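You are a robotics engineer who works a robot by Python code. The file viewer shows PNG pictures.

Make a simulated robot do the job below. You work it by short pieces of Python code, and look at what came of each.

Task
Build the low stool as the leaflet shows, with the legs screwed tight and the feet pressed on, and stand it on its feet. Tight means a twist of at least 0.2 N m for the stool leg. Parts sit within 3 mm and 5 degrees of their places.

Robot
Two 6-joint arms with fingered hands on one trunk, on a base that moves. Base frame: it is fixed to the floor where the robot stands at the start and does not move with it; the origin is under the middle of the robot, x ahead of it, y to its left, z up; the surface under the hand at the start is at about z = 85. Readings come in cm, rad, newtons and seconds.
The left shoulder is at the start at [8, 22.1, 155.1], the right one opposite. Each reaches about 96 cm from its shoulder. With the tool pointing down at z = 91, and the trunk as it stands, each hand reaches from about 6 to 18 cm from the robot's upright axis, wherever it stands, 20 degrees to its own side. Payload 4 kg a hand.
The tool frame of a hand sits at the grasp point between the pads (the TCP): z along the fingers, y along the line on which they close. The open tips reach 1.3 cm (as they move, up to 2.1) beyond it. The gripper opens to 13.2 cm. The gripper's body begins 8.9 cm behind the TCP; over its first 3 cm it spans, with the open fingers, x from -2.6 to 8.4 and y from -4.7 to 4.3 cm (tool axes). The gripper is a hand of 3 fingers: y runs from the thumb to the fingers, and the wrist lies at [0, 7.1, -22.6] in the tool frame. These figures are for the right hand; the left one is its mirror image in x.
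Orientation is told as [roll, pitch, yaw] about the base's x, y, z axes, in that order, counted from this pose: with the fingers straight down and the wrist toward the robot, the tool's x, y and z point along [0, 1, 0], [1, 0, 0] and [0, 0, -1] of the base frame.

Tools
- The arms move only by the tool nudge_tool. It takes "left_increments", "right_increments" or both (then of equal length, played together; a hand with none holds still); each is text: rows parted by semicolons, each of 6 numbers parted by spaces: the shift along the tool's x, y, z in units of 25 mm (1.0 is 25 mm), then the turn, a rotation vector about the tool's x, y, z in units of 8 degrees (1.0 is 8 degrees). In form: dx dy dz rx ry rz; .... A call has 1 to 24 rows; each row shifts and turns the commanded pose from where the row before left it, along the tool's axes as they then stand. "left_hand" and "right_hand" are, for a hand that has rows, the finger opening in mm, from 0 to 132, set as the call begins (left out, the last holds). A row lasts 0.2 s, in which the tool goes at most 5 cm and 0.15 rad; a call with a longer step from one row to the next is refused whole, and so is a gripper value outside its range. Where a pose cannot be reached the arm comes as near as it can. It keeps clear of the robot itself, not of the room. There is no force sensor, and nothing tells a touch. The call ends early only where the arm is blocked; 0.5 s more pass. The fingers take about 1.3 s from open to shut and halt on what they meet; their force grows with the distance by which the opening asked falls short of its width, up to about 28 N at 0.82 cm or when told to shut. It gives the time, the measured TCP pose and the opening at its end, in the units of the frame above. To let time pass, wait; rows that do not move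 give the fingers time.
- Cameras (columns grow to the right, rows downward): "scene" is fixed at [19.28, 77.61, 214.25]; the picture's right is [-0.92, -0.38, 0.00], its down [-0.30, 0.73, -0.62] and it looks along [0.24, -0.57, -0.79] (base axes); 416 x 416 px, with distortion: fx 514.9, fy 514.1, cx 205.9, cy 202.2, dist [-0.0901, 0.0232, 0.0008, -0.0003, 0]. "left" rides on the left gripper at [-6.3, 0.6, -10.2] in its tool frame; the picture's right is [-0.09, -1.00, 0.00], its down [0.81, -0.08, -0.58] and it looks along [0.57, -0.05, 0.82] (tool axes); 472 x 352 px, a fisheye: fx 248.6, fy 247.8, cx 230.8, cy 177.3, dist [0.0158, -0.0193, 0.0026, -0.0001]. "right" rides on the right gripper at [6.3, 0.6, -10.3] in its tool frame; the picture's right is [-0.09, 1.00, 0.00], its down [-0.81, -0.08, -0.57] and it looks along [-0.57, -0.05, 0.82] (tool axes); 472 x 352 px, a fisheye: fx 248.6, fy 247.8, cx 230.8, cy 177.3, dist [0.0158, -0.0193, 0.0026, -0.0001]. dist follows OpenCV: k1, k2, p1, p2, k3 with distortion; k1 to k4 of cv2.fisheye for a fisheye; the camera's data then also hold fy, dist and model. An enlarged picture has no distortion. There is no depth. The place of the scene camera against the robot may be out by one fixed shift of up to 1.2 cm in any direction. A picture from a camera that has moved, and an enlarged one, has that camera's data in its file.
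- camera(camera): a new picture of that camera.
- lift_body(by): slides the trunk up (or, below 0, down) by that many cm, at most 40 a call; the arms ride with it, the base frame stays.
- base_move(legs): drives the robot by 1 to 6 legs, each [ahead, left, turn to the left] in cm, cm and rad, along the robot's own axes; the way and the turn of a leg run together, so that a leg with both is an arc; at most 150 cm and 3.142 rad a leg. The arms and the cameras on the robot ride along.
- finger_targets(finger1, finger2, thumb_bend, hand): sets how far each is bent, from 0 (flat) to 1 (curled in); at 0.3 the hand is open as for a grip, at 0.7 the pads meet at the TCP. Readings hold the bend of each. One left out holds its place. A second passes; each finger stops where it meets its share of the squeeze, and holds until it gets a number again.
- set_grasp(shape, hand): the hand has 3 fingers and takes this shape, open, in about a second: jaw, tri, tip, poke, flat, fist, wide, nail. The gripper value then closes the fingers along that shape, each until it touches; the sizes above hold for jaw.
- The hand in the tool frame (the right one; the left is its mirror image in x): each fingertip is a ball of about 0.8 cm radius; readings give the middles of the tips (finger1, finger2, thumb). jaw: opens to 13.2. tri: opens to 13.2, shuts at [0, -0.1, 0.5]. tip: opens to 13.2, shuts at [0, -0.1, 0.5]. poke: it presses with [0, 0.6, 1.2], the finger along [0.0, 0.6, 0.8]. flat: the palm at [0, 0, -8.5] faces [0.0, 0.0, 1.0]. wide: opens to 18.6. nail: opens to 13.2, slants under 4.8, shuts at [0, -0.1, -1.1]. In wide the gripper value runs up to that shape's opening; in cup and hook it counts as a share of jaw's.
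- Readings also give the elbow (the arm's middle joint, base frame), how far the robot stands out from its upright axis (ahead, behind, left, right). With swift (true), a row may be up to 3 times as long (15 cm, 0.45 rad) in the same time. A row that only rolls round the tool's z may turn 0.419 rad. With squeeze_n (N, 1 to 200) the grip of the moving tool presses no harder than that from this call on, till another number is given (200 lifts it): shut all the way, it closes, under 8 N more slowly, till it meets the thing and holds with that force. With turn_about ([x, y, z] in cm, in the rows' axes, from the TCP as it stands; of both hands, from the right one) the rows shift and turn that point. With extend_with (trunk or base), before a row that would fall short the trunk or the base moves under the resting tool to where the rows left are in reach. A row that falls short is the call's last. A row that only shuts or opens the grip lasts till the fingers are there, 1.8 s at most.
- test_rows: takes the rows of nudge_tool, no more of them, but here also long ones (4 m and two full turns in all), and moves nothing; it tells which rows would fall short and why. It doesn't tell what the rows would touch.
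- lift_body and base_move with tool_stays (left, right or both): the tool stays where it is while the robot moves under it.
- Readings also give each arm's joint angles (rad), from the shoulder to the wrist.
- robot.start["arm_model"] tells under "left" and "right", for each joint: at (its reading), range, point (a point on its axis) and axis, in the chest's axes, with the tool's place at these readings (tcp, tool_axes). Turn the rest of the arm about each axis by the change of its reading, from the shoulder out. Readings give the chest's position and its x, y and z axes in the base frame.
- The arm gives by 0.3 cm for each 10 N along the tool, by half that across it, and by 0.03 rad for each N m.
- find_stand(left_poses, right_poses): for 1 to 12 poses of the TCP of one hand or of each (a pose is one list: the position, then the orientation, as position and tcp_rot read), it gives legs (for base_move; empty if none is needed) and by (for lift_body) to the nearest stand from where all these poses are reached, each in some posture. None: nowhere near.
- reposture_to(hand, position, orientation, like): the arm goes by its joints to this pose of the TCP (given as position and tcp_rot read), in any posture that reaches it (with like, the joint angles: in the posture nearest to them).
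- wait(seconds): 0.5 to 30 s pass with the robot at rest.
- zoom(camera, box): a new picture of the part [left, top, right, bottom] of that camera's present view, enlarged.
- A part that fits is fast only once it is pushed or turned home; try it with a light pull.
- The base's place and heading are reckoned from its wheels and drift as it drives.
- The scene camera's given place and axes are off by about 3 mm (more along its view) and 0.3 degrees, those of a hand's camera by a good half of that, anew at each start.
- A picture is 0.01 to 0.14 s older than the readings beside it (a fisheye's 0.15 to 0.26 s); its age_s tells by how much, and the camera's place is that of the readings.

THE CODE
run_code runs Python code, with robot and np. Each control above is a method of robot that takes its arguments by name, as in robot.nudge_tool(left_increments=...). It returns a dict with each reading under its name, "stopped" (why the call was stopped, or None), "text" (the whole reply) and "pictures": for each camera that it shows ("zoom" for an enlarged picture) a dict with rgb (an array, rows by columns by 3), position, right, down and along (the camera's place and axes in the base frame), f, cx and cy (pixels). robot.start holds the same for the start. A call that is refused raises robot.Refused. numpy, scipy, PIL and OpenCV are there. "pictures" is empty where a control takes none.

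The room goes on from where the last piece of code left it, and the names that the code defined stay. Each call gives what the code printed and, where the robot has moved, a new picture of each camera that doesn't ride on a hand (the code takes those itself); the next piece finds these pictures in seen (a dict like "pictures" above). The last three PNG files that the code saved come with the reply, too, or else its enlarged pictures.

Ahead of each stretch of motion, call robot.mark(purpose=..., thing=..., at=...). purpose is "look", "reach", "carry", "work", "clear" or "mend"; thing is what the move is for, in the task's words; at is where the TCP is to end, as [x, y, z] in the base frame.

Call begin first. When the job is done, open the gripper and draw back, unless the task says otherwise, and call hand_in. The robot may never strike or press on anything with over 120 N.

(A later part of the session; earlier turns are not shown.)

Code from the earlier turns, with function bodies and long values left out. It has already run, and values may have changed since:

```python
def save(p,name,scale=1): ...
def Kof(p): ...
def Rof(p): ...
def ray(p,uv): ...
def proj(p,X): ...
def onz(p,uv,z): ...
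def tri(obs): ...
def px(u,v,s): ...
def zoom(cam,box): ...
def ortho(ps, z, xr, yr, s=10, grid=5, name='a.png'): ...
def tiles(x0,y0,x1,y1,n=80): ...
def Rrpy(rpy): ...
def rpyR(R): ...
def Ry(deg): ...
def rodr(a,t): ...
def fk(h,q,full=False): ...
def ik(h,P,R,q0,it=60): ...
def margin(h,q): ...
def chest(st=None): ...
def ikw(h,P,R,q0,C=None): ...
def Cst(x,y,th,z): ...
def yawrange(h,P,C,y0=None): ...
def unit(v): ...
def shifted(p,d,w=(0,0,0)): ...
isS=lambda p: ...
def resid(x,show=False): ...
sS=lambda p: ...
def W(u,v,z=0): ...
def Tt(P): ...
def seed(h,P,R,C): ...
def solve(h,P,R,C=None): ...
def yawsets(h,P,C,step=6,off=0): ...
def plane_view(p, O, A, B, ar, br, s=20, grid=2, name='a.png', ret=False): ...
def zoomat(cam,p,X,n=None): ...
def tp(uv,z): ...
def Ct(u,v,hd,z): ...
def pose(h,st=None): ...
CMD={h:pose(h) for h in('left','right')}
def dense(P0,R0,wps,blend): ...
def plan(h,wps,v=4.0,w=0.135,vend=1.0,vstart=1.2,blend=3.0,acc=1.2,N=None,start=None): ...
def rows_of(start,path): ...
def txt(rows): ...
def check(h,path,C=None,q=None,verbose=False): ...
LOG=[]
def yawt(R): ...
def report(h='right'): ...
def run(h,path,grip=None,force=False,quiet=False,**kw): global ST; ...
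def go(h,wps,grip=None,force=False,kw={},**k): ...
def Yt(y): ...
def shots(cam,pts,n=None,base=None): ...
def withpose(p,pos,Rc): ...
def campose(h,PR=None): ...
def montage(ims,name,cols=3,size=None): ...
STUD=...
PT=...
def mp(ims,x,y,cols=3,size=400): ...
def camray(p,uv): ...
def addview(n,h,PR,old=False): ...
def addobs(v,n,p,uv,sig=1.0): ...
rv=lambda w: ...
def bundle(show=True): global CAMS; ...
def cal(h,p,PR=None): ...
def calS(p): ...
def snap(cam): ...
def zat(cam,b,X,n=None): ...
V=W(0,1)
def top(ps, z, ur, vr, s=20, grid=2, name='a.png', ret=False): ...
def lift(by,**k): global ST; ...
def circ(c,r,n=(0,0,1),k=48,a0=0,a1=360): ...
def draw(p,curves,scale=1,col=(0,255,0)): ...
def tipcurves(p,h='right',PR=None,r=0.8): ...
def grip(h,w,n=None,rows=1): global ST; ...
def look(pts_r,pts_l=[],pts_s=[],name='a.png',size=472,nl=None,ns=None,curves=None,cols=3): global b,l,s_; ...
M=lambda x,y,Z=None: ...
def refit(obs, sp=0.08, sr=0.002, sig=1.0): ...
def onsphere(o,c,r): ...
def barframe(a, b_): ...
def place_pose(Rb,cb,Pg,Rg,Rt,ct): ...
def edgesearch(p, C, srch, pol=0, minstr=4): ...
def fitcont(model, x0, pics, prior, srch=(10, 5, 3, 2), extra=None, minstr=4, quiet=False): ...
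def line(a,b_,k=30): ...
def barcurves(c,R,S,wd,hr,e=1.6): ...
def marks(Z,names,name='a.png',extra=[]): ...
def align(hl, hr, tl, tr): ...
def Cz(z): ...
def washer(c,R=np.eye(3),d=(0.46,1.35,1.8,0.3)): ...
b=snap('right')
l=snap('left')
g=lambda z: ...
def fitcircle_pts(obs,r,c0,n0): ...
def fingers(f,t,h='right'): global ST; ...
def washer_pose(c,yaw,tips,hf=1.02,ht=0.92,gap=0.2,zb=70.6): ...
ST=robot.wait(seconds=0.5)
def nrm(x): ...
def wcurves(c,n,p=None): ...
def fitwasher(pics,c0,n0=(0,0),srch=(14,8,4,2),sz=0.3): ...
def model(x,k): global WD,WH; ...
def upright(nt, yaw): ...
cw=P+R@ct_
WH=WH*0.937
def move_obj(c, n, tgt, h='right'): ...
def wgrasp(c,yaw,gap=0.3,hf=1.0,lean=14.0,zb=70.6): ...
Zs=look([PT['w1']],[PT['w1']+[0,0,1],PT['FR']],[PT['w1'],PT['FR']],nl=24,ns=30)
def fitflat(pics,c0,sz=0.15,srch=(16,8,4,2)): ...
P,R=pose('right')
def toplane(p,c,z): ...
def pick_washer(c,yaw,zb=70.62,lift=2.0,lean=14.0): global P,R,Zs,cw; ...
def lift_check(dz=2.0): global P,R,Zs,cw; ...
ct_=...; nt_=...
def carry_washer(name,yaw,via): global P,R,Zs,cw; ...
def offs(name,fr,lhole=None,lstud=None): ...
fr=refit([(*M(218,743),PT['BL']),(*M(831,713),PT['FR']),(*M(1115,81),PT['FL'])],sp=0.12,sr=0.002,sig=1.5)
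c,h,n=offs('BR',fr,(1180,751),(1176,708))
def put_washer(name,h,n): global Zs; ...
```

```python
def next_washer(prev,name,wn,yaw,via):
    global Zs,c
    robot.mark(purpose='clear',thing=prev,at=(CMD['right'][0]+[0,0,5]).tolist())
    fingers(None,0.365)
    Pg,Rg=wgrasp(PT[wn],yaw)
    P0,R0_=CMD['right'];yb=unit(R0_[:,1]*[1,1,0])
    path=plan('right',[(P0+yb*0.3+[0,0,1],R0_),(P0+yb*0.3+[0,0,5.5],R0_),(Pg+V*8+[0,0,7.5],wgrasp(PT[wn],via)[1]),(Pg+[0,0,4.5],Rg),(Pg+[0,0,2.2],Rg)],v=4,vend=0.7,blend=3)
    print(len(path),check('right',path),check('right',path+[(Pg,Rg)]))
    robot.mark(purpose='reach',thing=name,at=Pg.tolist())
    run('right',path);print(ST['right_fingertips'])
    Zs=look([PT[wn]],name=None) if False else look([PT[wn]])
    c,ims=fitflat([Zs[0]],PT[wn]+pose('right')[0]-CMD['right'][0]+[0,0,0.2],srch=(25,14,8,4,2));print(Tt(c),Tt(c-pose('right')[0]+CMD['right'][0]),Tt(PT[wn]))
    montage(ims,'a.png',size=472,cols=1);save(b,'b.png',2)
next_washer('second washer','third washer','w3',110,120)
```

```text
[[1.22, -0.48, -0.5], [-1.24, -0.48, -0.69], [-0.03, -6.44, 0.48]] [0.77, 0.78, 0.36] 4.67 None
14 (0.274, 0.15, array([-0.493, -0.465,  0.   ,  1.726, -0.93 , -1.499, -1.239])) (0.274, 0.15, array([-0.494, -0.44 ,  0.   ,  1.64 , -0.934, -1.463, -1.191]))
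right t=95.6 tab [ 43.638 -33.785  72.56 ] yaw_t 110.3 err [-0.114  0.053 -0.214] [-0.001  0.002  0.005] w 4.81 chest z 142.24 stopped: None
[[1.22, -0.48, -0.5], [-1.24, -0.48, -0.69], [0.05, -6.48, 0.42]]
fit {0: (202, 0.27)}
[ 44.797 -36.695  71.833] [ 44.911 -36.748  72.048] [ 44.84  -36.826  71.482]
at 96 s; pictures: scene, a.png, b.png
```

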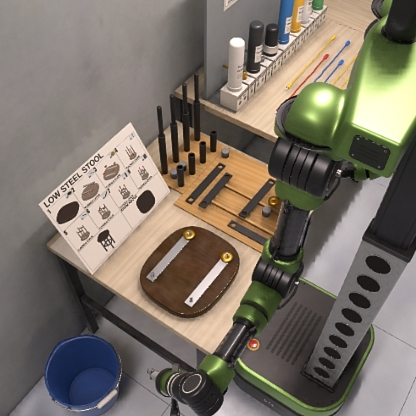

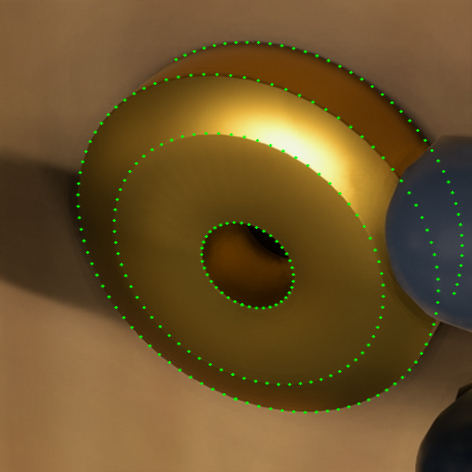

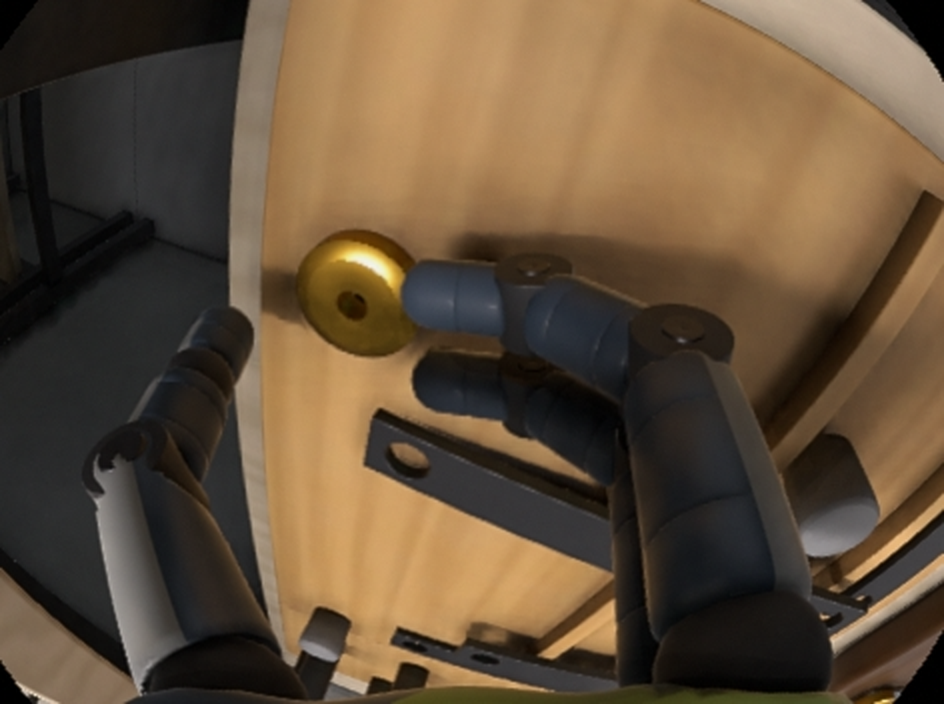

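```python
def wgrasp(c,yaw,gap=0.3,hf=1.0,lean=13.0,zb=70.6):
    t=np.array(ST['right_fingertips']);f=(t[0]+t[1])/2*[0,1,1];R=Yt(yaw)@rv([np.radians(lean),0,0]);F=np.r_[c[:2],zb+hf]+Yt(yaw)[:,1]*(2.28+gap)
    return F-R@f,R
if pick_washer(c,110,zb=70.68,lean=13):
    robot.mark(purpose='carry',thing='third washer',at=[*PT['FL'][:2],73.6])
    ct_,nt_=lift_check()
```

```text
right t=96.6 tab [ 44.158 -33.971  70.91 ] yaw_t 110.3 err [ 0.053  0.127 -0.082] [-0.003  0.006  0.004] w 4.77 chest z 142.24 stopped: None
[[1.14, -0.38, -0.62], [-1.24, -0.48, -0.69], [0.05, -6.48, 0.42]]
[[1.18, -0.11, -0.51], [-1.22, -0.4, -0.59], [0.02, -4.66, 0.58]] [0.76, 0.78, 0.46] 3.29 None
right t=99.8 tab [ 44.071 -34.041  72.82 ] yaw_t 110.3 err [-0.034  0.057 -0.172] [-0.002  0.006  0.004] w 3.17 chest z 142.23 stopped: None
[[1.24, 0.31, -0.04], [-1.17, -0.15, -0.39], [0.03, -4.21, 0.4]]
fit {0: (44, 0.31), 1: (42, 0.31)}
washer [ 45.169 -36.934  73.643] [-0.023 -0.004  1.   ] [-0.025 -3.201 -0.105] [ 0.03  -0.22  -0.975]
at 100 s; pictures: scene, a.png
```

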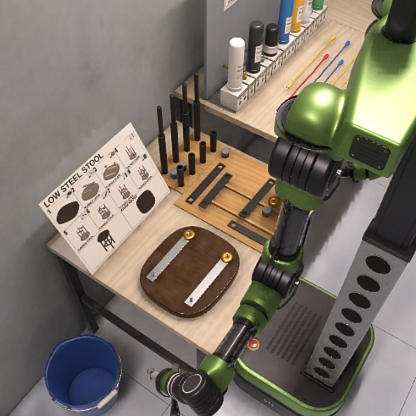

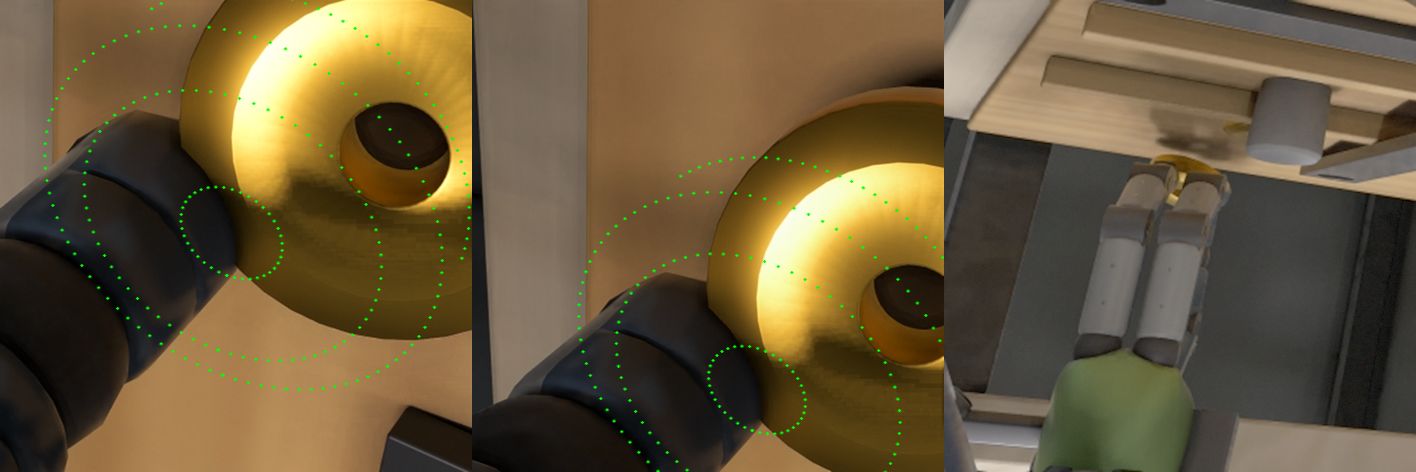

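```python
P,R=pose('right');d=ray(*M(395,155));c0=Zs[0]['position']+d*12.3
pics=[zat('right',b,c0),zat('right',b,c0+R@[1.2,0,0]),zat('right',b,c0+R@[0,1.2,0])]
best=None
def model(x,k): return wcurves(c0+x[:3],nrm(x[3:5]),pics[k])
for n0 in [(-0.3,0.2),(-0.2,0.4),(-0.4,0.0)]:
    c,n,ims=fitwasher(pics,c0,n0=n0,srch=(25,14,8,4,2));print(Tt(c),Tt(n),R.T@(c-P),R.T@n)
montage(ims,'a.png',size=472);save(b,'b.png',2)
```

```text
fit {0: (179, 0.26), 1: (145, 0.25), 2: (132, 0.25)}
[ 44.177 -35.772  73.093] [-0.262  0.194  0.945] [ 0.5   -1.679  0.111] [ 0.185  0.053 -0.981]
fit {0: (179, 0.26), 1: (145, 0.25), 2: (132, 0.25)}
[ 44.177 -35.772  73.094] [-0.262  0.194  0.945] [ 0.5   -1.679  0.111] [ 0.185  0.053 -0.981]
fit {0: (179, 0.26), 1: (145, 0.25), 2: (132, 0.24)}
[ 44.177 -35.772  73.094] [-0.262  0.194  0.945] [ 0.5   -1.679  0.111] [ 0.185  0.053 -0.981]
at 100 s; pictures: a.png, b.png
```

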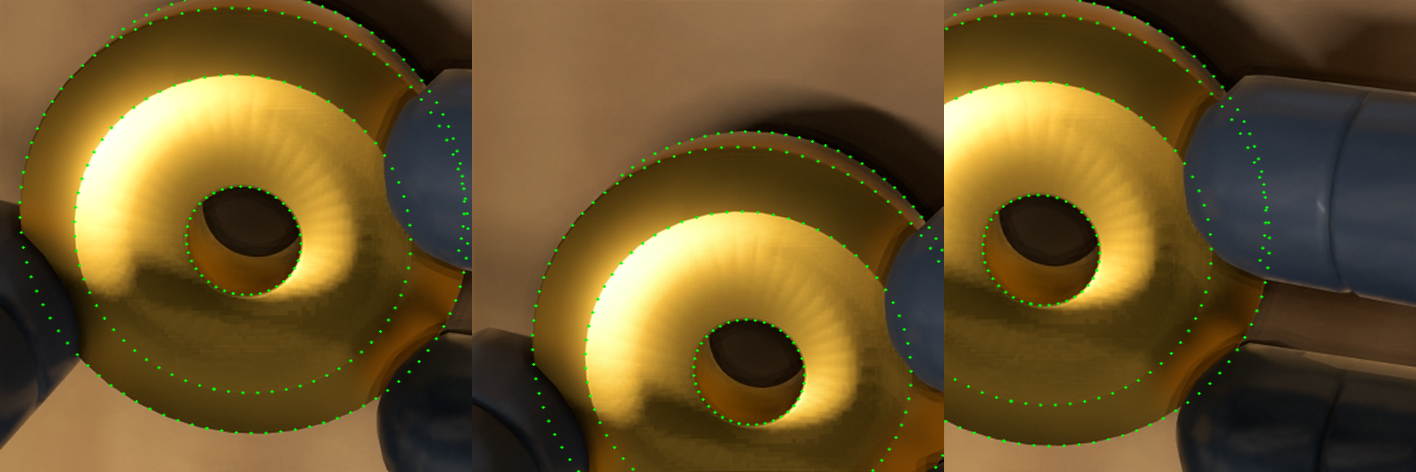

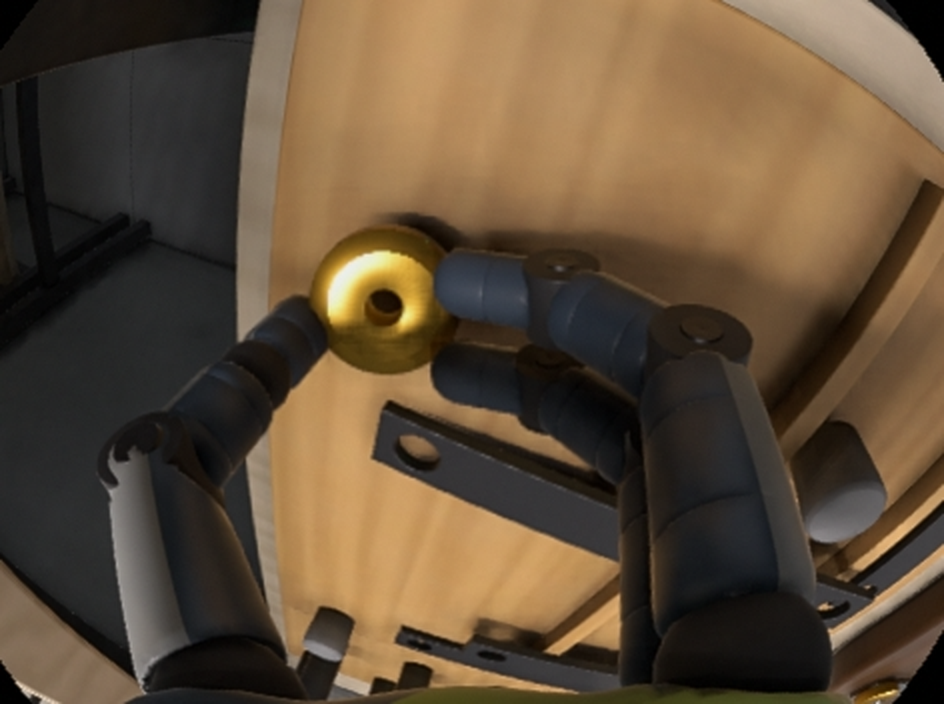

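```python
robot.mark(purpose='mend',thing='third washer',at=(CMD['right'][0]-[0,0,2]).tolist())
P0,R0_=CMD['right']
go('right',[(P0-[0,0,1.3],R0_)],v=0.7)
fingers(None,0.365)
P0,R0_=CMD['right'];yb=unit(R0_[:,1]*[1,1,0])
go('right',[(P0+yb*1.1+[0,0,0.3],R0_),(P0+yb*1.2+[0,0,1.4],R0_)],v=1.2,blend=0.5)
fingers(0.805,None)
P,R=pose('right');b=snap('right');save(b,'b.png',2)
Zs=look([W(44.3,-35.9,71.7)])
```

```text
right t=100.8 tab [ 44.194 -33.994  71.66 ] yaw_t 110.4 err [ 0.089  0.103 -0.032] [-0.005  0.007  0.005] w 3.3 chest z 142.23 stopped: None
[[1.22, -0.05, -0.36], [-1.25, -0.36, -0.64], [0.08, -6.65, 0.45]] [0.76, 0.77, 0.36] 5.21 None
right t=102.7 tab [ 43.629 -32.877  72.97 ] yaw_t 110.5 err [-0.065  0.093 -0.122] [-0.004  0.007  0.007] w 5.19 chest z 142.23 stopped: None
[[1.12, -0.79, -0.77], [-1.21, -0.88, -0.67], [0.08, -6.65, 0.45]] [0.8, 0.8, 0.35] 4.52 None
at 104 s; pictures: scene, b.png, a.png
```

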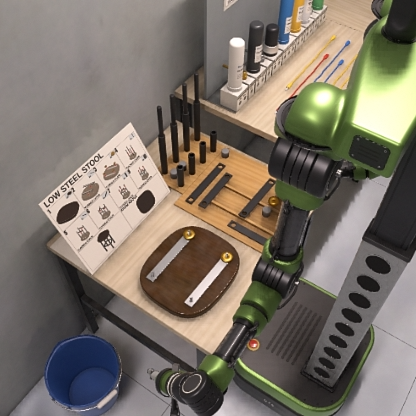

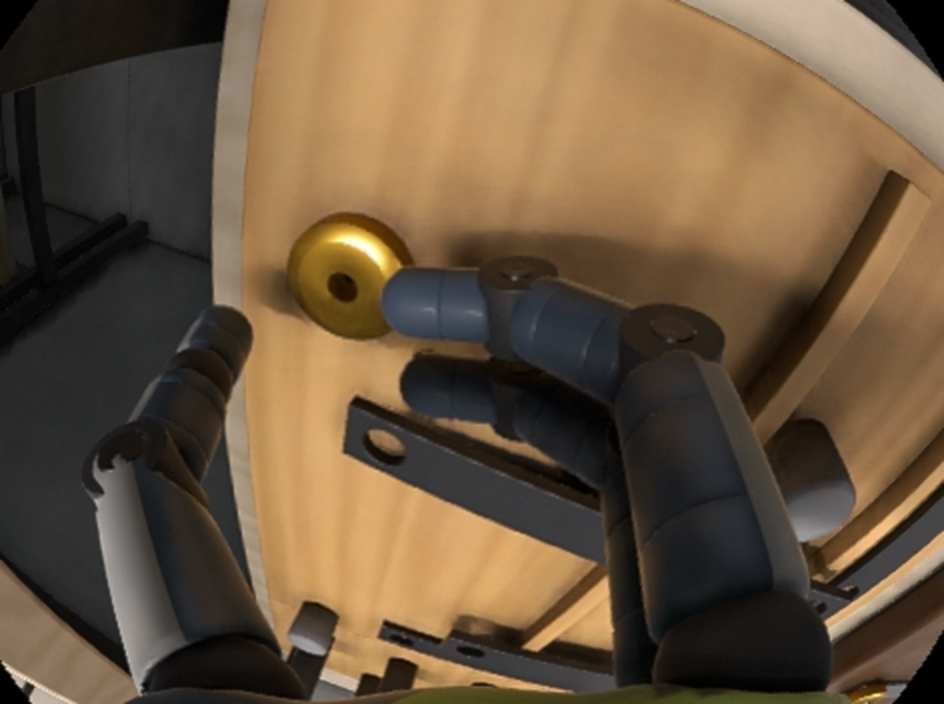

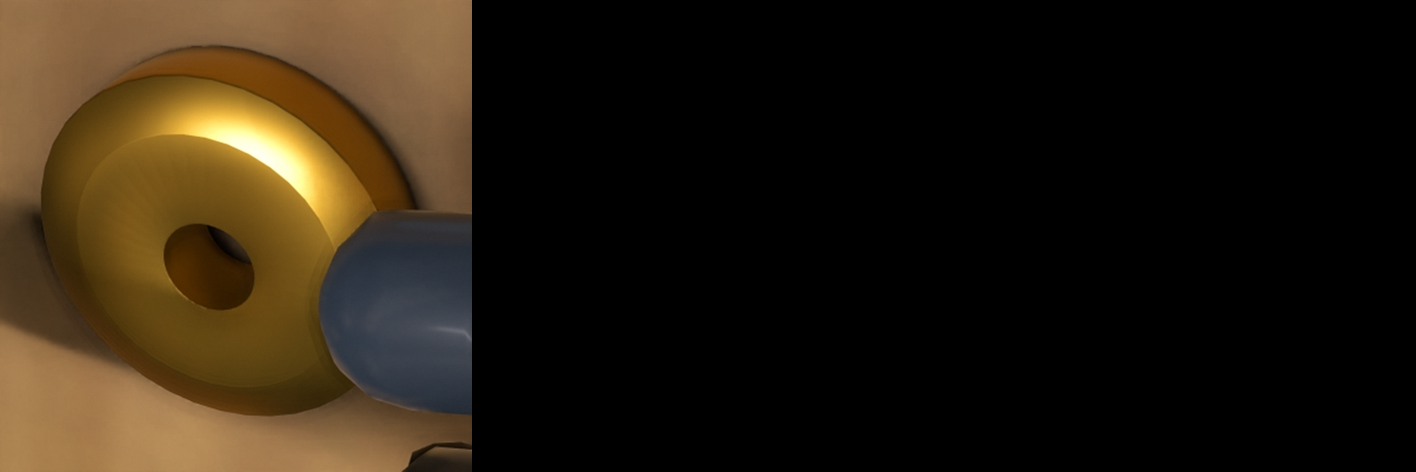

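```python
def wgrasp(c,yaw,gap=0.3,hf=1.0,lean=13.5,zb=70.6):
    f=np.array([0,-0.83,-0.82]);R=Yt(yaw)@rv([np.radians(lean),0,0]);F=np.r_[c[:2],zb+hf]+Yt(yaw)[:,1]*(2.28+gap)
    return F-R@f,R
def pick_washer(c,yaw,zb=70.6,lean=13.5,gap=0.3):
    global Zs,P,R,cw
    P,R=pose('right');dz=CMD['right'][0][2]-P[2];cc=toplane(b,c,71.85-dz)-P+CMD['right'][0]
    Pg,Rg=wgrasp(cc,yaw,zb=zb,lean=lean,gap=gap)
    go('right',[(Pg+[0,0,1.4],Rg),(Pg,Rg)],v=1.0,w=0.08,vend=0.4,acc=0.4,blend=0.5,kw=dict(squeeze_n=16))
    print(ST['right_fingertips'])
    fingers(None,0.45)
    if ST['right_width']>3.85: print('thumb short');return False
    return True
def lift_check(dz=2.0):
    global Zs,P,R,cw
    P0,R0_=CMD['right']
    go('right',[(P0+[0,0,dz],R0_)],v=0.8,vstart=0.3,vend=0.8,acc=0.3)
    print(ST['right_fingertips']);t=np.array(ST['right_fingertips'])
    P,R=pose('right');cw=P+R@[0,t[2,1]+2.4,-0.3]
    Zs=look([cw,cw+R@[1.5,0,0]],[cw+[0,0,1]],nl=20)
    c,n,ims=fitwasher(Zs[:2],cw,n0=(0,0),srch=(25,14,8,4,2));print('washer',Tt(c),Tt(n),R.T@(c-P),R.T@n)
    montage(ims+[g(Zs[2])],'a.png',size=472);return R.T@(c-P),R.T@n
c,ims=fitflat([Zs[0]],onz(*M(209,267),71.8));print(Tt(c))
if pick_washer(c,110):
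    robot.mark(purpose='carry',thing='third washer',at=[*PT['FL'][:2],73.6])
    ct_,nt_=lift_check()
```

```text
fit {0: (205, 0.26)}
[ 44.584 -36.229  71.841]
right t=104.8 tab [ 43.809 -33.197  70.64 ] yaw_t 110.3 err [0.211 0.182 0.031] [-0.002  0.004  0.004] w 4.45 chest z 142.24 stopped: None
[[1.12, -0.79, -0.77], [-1.21, -0.88, -0.67], [0.08, -6.65, 0.45]]
[[1.2, -0.73, -0.7], [-1.2, -0.8, -0.92], [0.05, -5.3, 0.43]] [0.79, 0.8, 0.45] 3.37 None
right t=107.6 tab [ 43.693 -33.324  72.42 ] yaw_t 110.3 err [ 0.095  0.055 -0.189] [-0.     0.003  0.005] w 3.31 chest z 142.23 stopped: None
[[1.09, -0.73, -0.65], [-1.24, -0.77, -0.79], [0.05, -5.3, 0.43]]
fit {0: (168, 0.26), 1: (132, 0.25)}
washer [ 44.502 -36.084  73.542] [0.014 0.042 0.999] [ 0.201 -3.052 -0.422] [-0.025 -0.199 -0.98 ]
at 108 s; pictures: scene, a.png
```

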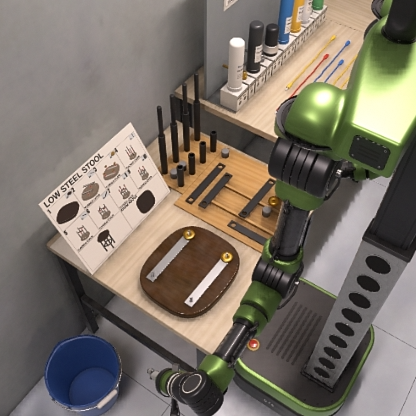

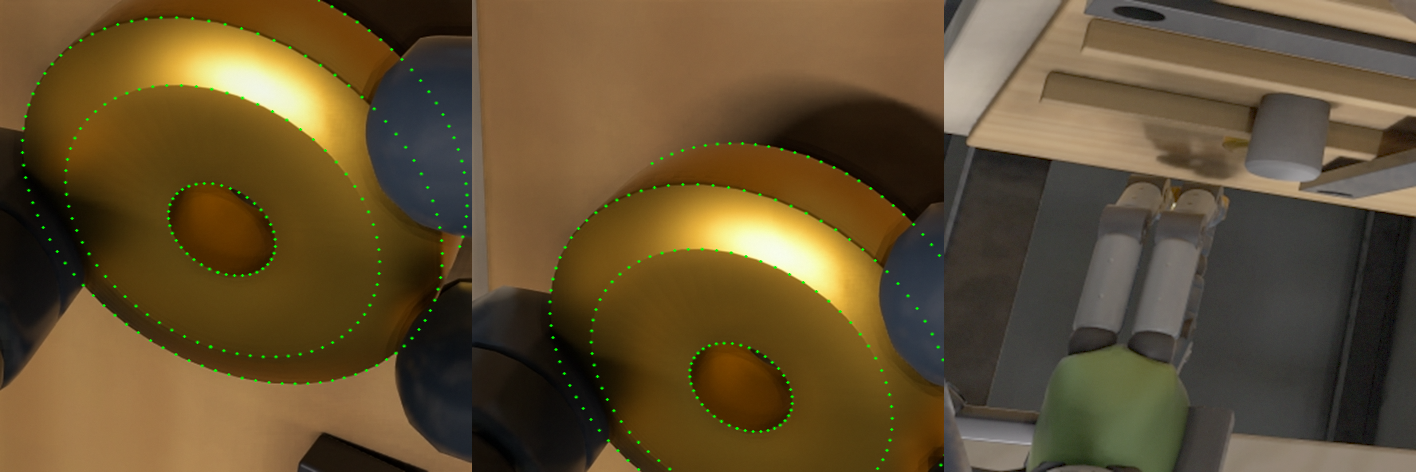

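```python
for nme in('FL','BL'):
  for y in (170,180,190,200,210):
    Rp=upright(nt_,y);print(nme,y,[round(float(solve('right',np.r_[PT[nme][:2],z]-Rp@ct_,Rp)[1]),2) for z in(74.4,80)])
carry_washer('FL',185,130)
```

```text
FL 170 [-0.07, 0.45]
FL 180 [0.33, 0.46]
FL 190 [0.47, 0.47]
FL 200 [0.49, 0.49]
FL 210 [0.53, 0.53]
BL 170 [-0.17, -0.06]
BL 180 [-0.12, 0.44]
BL 190 [-0.06, 0.69]
BL 200 [0.31, 0.78]
BL 210 [0.54, 0.77]
20 (0.315, 0.12, array([-1.404,  0.475,  0.   ,  0.802, -0.951, -1.172, -1.472])) (0.315, 0.24, array([-1.404,  0.556,  0.   ,  0.564, -1.013, -1.085, -1.328]))
right t=111.1 tab [43.685  9.234 79.41 ] yaw_t 170.2 err [ -0.107 -12.912   3.004] [-0.001  0.004 -0.256] w 3.29 chest z 142.28 stopped: None
at 111 s; pictures: scene, a.png
```

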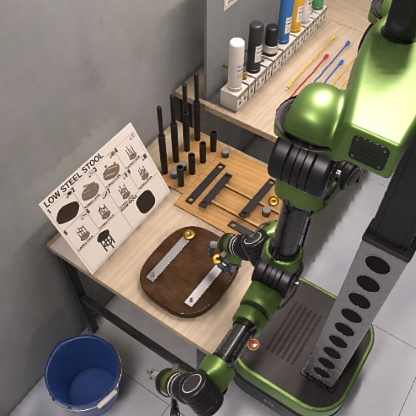

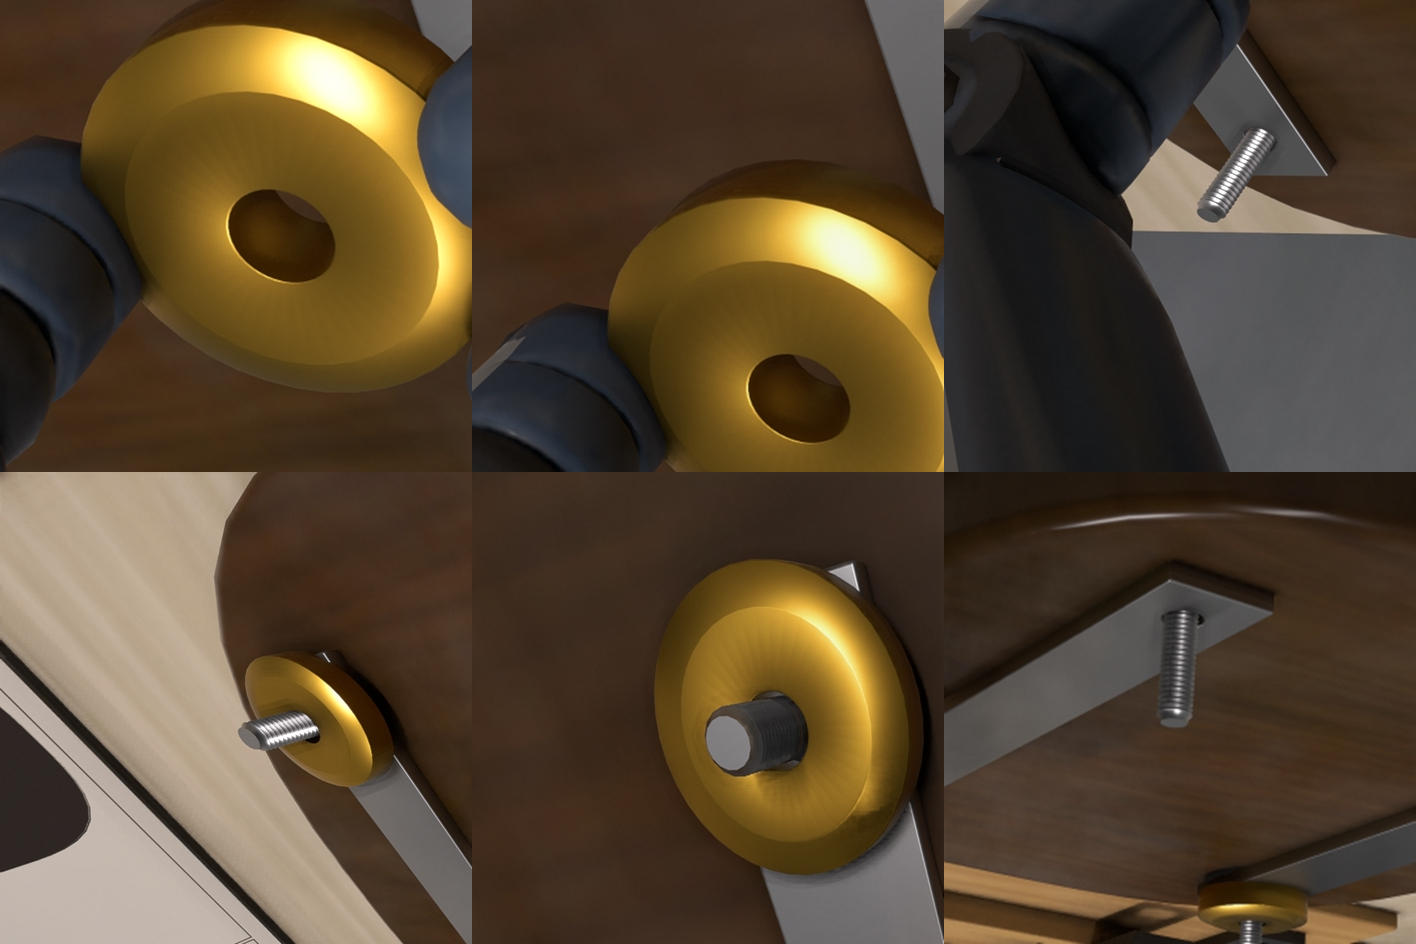

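```python
print(ST['text'])
CMD_old=CMD['right'];CMD['right']=pose('right')
for y in (165,175,185):
    Rp=upright(nt_,y);Pp=PT['FL']+[0,0,WH+0.6]-Rp@ct_
    path=plan('right',[(Pp+[0,0,2],Rp),(Pp,Rp),(Pp-[0,0,3],Rp)],v=3)
    print(y,check('right',path),robot.test_rows(right_increments=txt(rows_of(CMD['right'],path)))['text'])
```

```text
clock: 111.1
left_position: [42.81, 36.93, 83.09]
left_tcp_rot: [0.488, -0.003, -2.867]
left_width: 13.17
left_shape: jaw
left_bend: [0.3, 0.3, 0.3]
left_fingertips: [[-1.16, 7.47, 0.44], [1.24, 7.43, 0.49], [0.04, -7.55, 0.33]]
left_joint angles: [1.604, -0.007, 0.0, 1.642, 0.829, -1.655, 2.271]
left_elbow: [27.02, 11.18, 104.79]
right_position: [44.65, -0.05, 79.41]
right_tcp_rot: [-0.024, 0.196, 2.761]
right_width: 3.29
right_shape: fingers
right_bend: [0.79, 0.79, 0.45]
right_fingertips: [[1.24, -0.68, -0.71], [-1.17, -0.66, -0.85], [0.01, -5.2, 0.38]]
right_joint angles: [-1.375, 0.124, 0.0, 1.407, -0.897, -1.504, -1.539]
right_elbow: [20.18, -27.81, 105.44]
right hand out of reach, approached as far as the arm can: row 15 (row 15: the arm would meet the other arm; short by 3.5 cm and 0.07 rad)
right joints allow a turn about the tool's z of: [0.0, -1.222]
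trunk travel left (down, up): [-67.4, 16.6]
robot x, y, heading: [14.22, -11.99, -0.213]
stands out: [34.2, 29.0, 66.2, 30.3]
chest position: [13.89, -11.86, 142.28]
chest axes: [[0.9774, -0.2116, -0.0007], [0.2116, 0.9774, -0.0013], [0.0009, 0.0011, 1.0]]
165 (-0.128, 0.5, array([-1.413,  0.779,  0.   ,  0.192, -0.938, -1.249, -1.02 ])) right hand would fall short: row 1, 2, 3, 4, 5, 6 (row 1: the arm would meet the other arm; short by 1.6 cm and 0.017 rad; no clear posture reaches the last pose from here; it does with the base -7.1 cm ahead and 7.1 to the left and the trunk moved by -15.0; with extend_with the robot looks for a place from which the rows are in reach)
right fingertips at the last pose, as now bent (base frame): [[47.7, 12.3, 74.3], [48.7, 14.5, 74.5], [52.3, 11.3, 74.2]]
175 (-0.026, 0.31, array([-1.413,  0.897,  0.   ,  0.035, -1.09 , -1.045, -0.931])) right hand would fall short: row 1, 2, 3, 4, 5 (row 1: the arm would meet the other arm; short by 1.6 cm and 0.017 rad; no clear posture reaches the last pose from here; it does with the base 0.0 cm ahead and 10.0 to the left; it does with the tool turned by [0.454, 0.244, 0.087] rad about the base axes; with extend_with the robot looks for a place from which the rows are in reach)
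right fingertips at the last pose, as now bent (base frame): [[47.7, 11.9, 74.3], [48.4, 14.2, 74.4], [52.5, 11.7, 74.1]]
185 (0.463, 0.17, array([-1.404,  0.558,  0.   ,  0.561, -1.014, -1.084, -1.326])) right hand would fall short: row 1, 2, 3, 4, 5 (row 1: the arm would meet the other arm; short by 1.8 cm and 0.035 rad; no clear posture reaches the last pose from here; it does with the base 7.1 cm ahead and 7.1 to the left; it does with the tool turned by [0.401, 0.314, 0.087] rad about the base axes; with extend_with the robot looks for a place from which the rows are in reach)
right fingertips at the last pose, as now bent (base frame): [[47.8, 11.4, 74.3], [48.0, 13.8, 74.5], [52.5, 12.1, 74.1]]
at 111 s; pictures: scene
```

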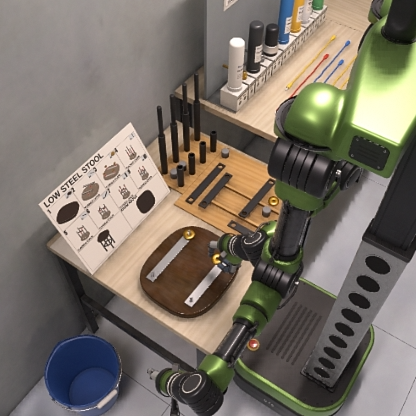

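```python
def tr(h,path,start=None):
    start=start or CMD[h]
    if len(path)>24:
        idx=np.unique(np.round(np.linspace(0,len(path)-1,24)).astype(int));path=[path[i] for i in idx]
    t=robot.test_rows(**{h+'_increments':txt(rows_of(start,path))})['text']
    return ('every row is in reach' in t),t.split('\n')[0]
def run(h,path,grip=None,force=False,quiet=False,**kw):
    global ST
    m,j,_=check(h,path);ok,t=tr(h,path)
    if (m<0.0 or not ok) and not force: raise RuntimeError('unreachable %s %s %s'%(m,j,t))
    n=len(path);nc=int(np.ceil(n/24));k=0
    for c in range(nc):
        part=path[k:k+24];k+=24
        a={h+'_increments':txt(rows_of(CMD[h],part))}
        if grip is not None and c==0:a[h+'_hand']=float(grip)
        ST=robot.nudge_tool(**a,**kw);CMD[h]=part[-1];LOG.append((h,CMD[h],{k_:v_ for k_,v_ in ST.items() if k_!='pictures'}))
        if ST['stopped'] or 'out of reach' in ST['text']:
            report(h);print(ST['text']);CMD[h]=pose(h);raise RuntimeError('stopped')
    if not quiet:report(h)
Rp=upright(nt_,222);Pp=PT['FL']+[0,0,WH+0.6]-Rp@ct_
P0,R0_=CMD['right']
path=plan('right',[(P0+W(2.5,5,-0.3),upright(nt_,200)),(Pp+[0,0,2],Rp),(Pp,Rp)],v=3,vstart=0.7,vend=0.6,acc=0.8)
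print(check('right',path+[(Pp-[0,0,3],Rp)]),tr('right',path+[(Pp-[0,0,3],Rp)]))
run('right',path)
P,R=pose('right');cw=P+R@ct_
Zs=look([cw,cw+R@[1.5,0,0]]+[PT[k] for k in STUD if k!='FL'],[PT['FL']],nl=30)
```

```text
(0.507, 0.14, array([-1.289,  0.253,  0.   ,  1.047, -0.754, -0.613, -2.102])) (True, 'every row is in reach')
right t=113.9 tab [44.379 20.638 76.43 ] yaw_t -138.2 err [-0.021  0.24   0.024] [ 0.002  0.    -0.   ] w 3.25 chest z 142.18 stopped: None
at 114 s; pictures: scene, a.png
```

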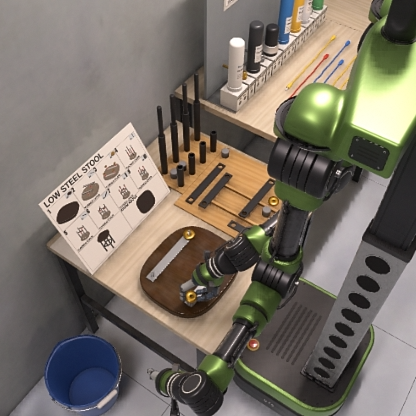

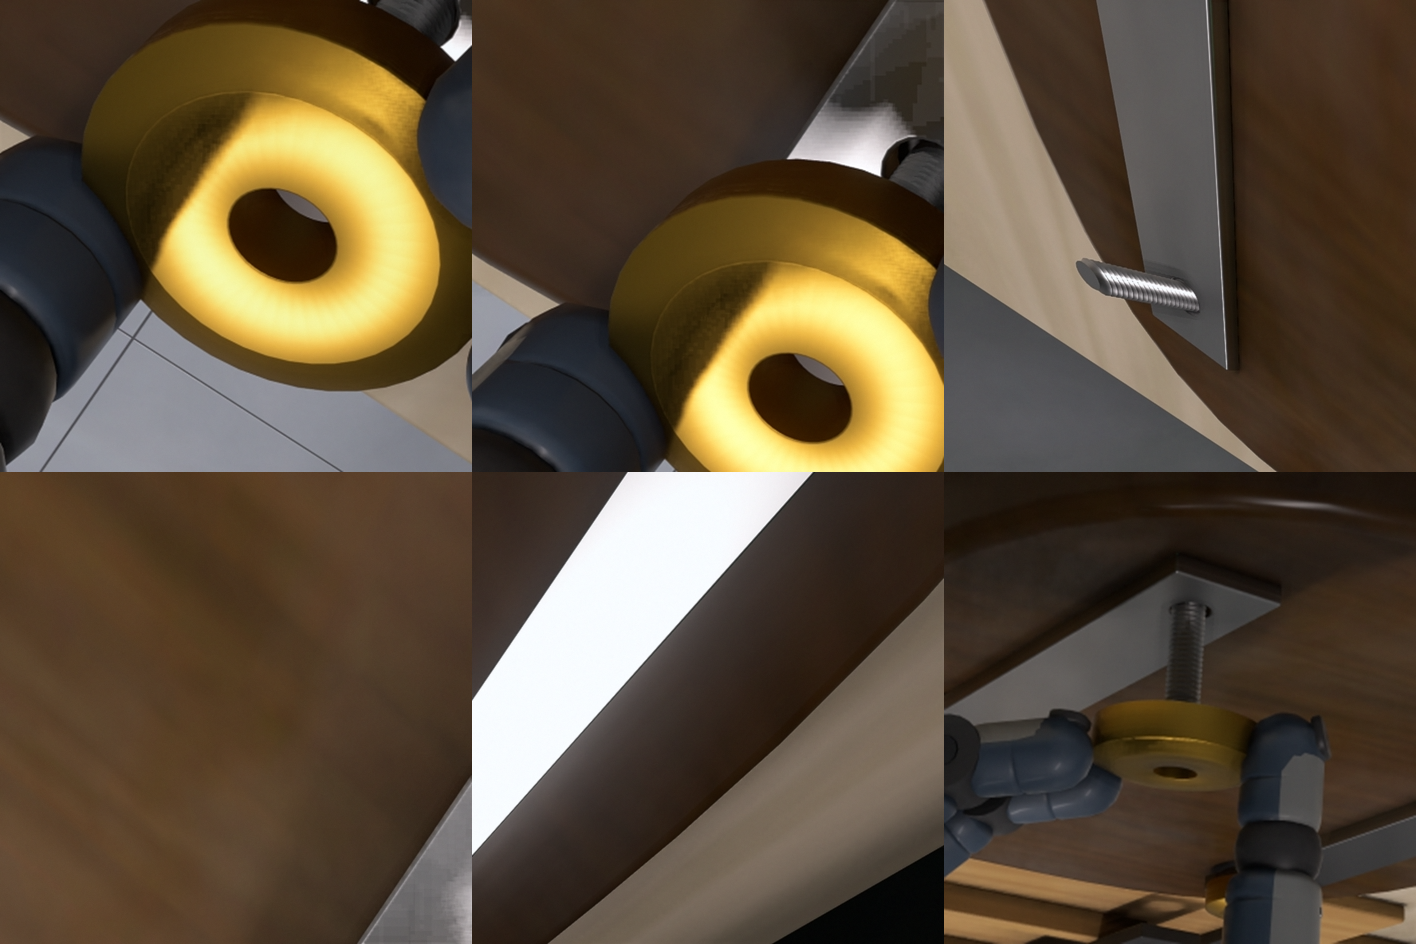

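```python
fr=refit([(*M(1089,275),PT['BL'])],sp=0.12,sr=0.002,sig=1.5)
pics=[fr((z,0))[0] for z in Zs[:2]]
c,n,ims=fitwasher(pics,cw,srch=(25,14,8,4,2));print('by size',Tt(c-PT['FL']),Tt(n))
fl=refit([(*M(1182.5,711),PT['FL'])],sp=0.15,sr=0.001)
s_=snap('scene');zs=zat('scene',s_,cw,30);zs['rgb']
c2,n2,ims2=fitwasher([zs],c,sz=0.02,srch=(14,8,4,2));print('scene',Tt(c2-PT['FL']))
o_r=(pics[0],proj(pics[0],c));o_l=fl(M(1174.5,771.5));o_s=(zs,proj(zs,c2))
for oo in ([o_r,o_l],[o_s,o_l],[o_r,o_s],[o_r,o_l,o_s]): h,e=tri(oo);print(Tt(h-PT['FL']),e)
zl=fl((Zs[5],0))[0]
montage([ims[0],ims2[0],draw(zl,[circ(PT['FL'],0.3),circ(PT['FL']-[0,0,2.5],0.4),circ(PT['FL']-[0,0,1],0.4)]+wcurves(h,n,zl))],'b.png',size=472)
```

```text
refit [ 0.012 -0.008  0.015 -0.    -0.    -0.   ] res [-0. -0.]
fit {0: (180, 0.24), 1: (136, 0.24)}
by size [-0.181  0.064  1.527] [-0.015 -0.045  0.999]
refit [-0.014  0.051 -0.144  0.     0.     0.   ] res [ 0.  -0.1]
fit {0: (227, 0.25)}
scene [-0.304  0.251  1.53 ]
[-0.178  0.136  1.454] [0.0, 0.0]
[-0.269  0.25   1.5  ] [0.03, 0.03]
[-0.218  0.191  1.375] [0.04, 0.04]
[-0.215  0.181  1.432] [0.04, 0.04, 0.06]
at 114 s; pictures: b.png
```

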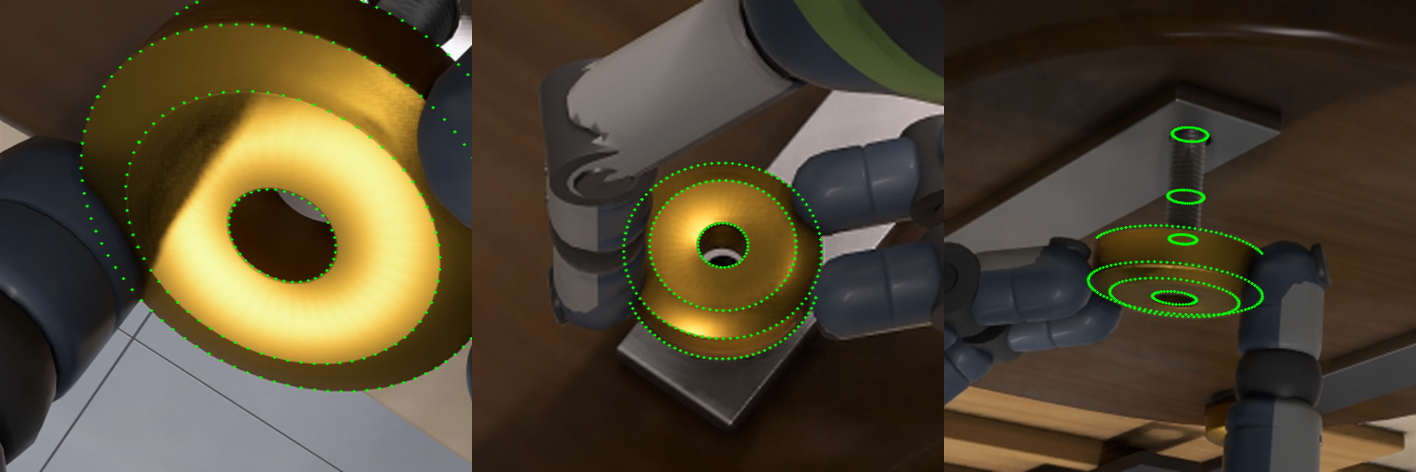

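```python
put_washer('FL',h,n)
```

```text
right t=115.4 tab [44.54  20.314 73.81 ] yaw_t -137.9 err [-0.062  0.134  0.089] [ 0.001  0.001 -0.   ] w 3.25 chest z 142.19 stopped: None
[[1.24, -0.68, -0.71], [-1.17, -0.66, -0.85], [0.01, -5.2, 0.38]]
at 115 s; pictures: scene, a.png
```

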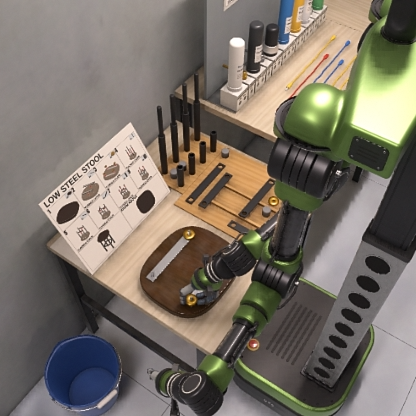

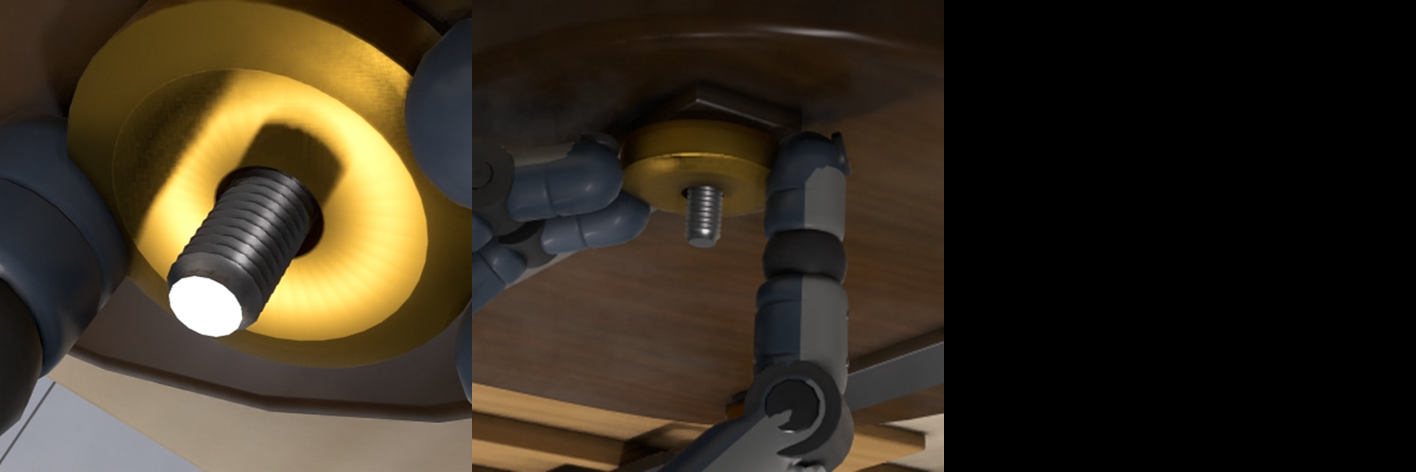

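```python
robot.mark(purpose='clear',thing='third washer',at=(CMD['right'][0]+[0,0,5]).tolist())
fingers(0.805,0.365)
TT=np.array([0,-6.5,0.45])
def thumb_pose(X,yaw,lean):
    R=Yt(yaw)@rv([np.radians(lean),0,0]);return np.array(X)-R@TT,R
T0=PT['w4']*[1,1,0]+W(2.5,1.75,71.7)
Pg,Rg=thumb_pose(T0,177,3)
P0,R0_=CMD['right'];yb=unit(R0_[:,1]*[1,1,0])
path=plan('right',[(P0+yb*0.3+[0,0,1],R0_),(P0+yb*0.3+[0,0,5.5],R0_),(W(46,3,80),Yt(195)@rv([0.15,0,0])),(Pg+[0,0,7],Rg),(Pg+[0,0,2.5],Rg)],v=4,vend=0.7,blend=3)
print(len(path),check('right',path),check('right',path+[(Pg,Rg)]))
T1_=T0+W(-0.817,-0.578)*1.8;T2=PT['w4']*[1,1,0]+W(-1.23+3.2,-0.87-0.17,71.7)
for X,ln in [(T0,3),(T1_,3),(T2,3),(T2,13.5)]: print(solve('right',*thumb_pose(X,177,ln)))
```

```text
[[1.18, -0.88, -0.95], [-1.22, -0.84, -0.91], [-0.03, -6.6, 0.47]] [0.81, 0.8, 0.36] 4.45 None
16 (0.46, 0.16, array([-0.56 , -0.661,  0.   ,  1.927, -0.63 , -0.719, -2.166])) (0.46, 0.16, array([-0.561, -0.632,  0.   ,  1.836, -0.676, -0.669, -2.106]))
(array([-0.561, -0.632,  0.   ,  1.836, -0.676, -0.669, -2.106]), np.float64(0.5199603189817124))
(array([-0.55 , -0.674,  0.   ,  1.851, -0.692, -0.642, -2.09 ]), np.float64(0.4777876200203385))
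(array([-0.346, -0.672,  0.   ,  1.85 , -0.537, -0.533, -2.371]), np.float64(0.4801791071610575))
(array([-0.578, -0.703,  0.   ,  1.753, -1.179, -0.532, -1.609]), np.float64(0.4486426340715144))
at 117 s; pictures: scene
```

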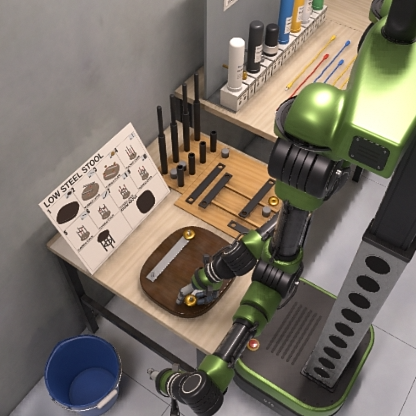

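```python
robot.mark(purpose='reach',thing='fourth washer',at=Pg.tolist())
run('right',path)
P,R=pose('right');b=snap('right')
Zs=look([PT['w4'],T0]);save(b,'b.png',2)
c,ims=fitflat([Zs[0]],PT['w4']+P-CMD['right'][0]+[0,0,0.2],srch=(25,14,8,4,2));cc=toplane(b,c,71.85-(CMD['right'][0][2]-P[2]))-P+CMD['right'][0];print(Tt(c),Tt(cc))
top([b]+Zs,71.9,(40,53),(-33,-19),s=50,grid=1,name='c.png')
```

```text
right t=121.1 tab [ 41.409 -24.884  74.37 ] yaw_t 176.9 err [-0.189  0.14   0.061] [ 0.001 -0.002 -0.002] w 4.44 chest z 142.18 stopped: None
fit {0: (239, 0.26)}
[ 45.558 -27.156  71.787] [ 45.691 -27.333  71.85 ]
at 121 s; pictures: scene, a.png, b.png, c.png
```

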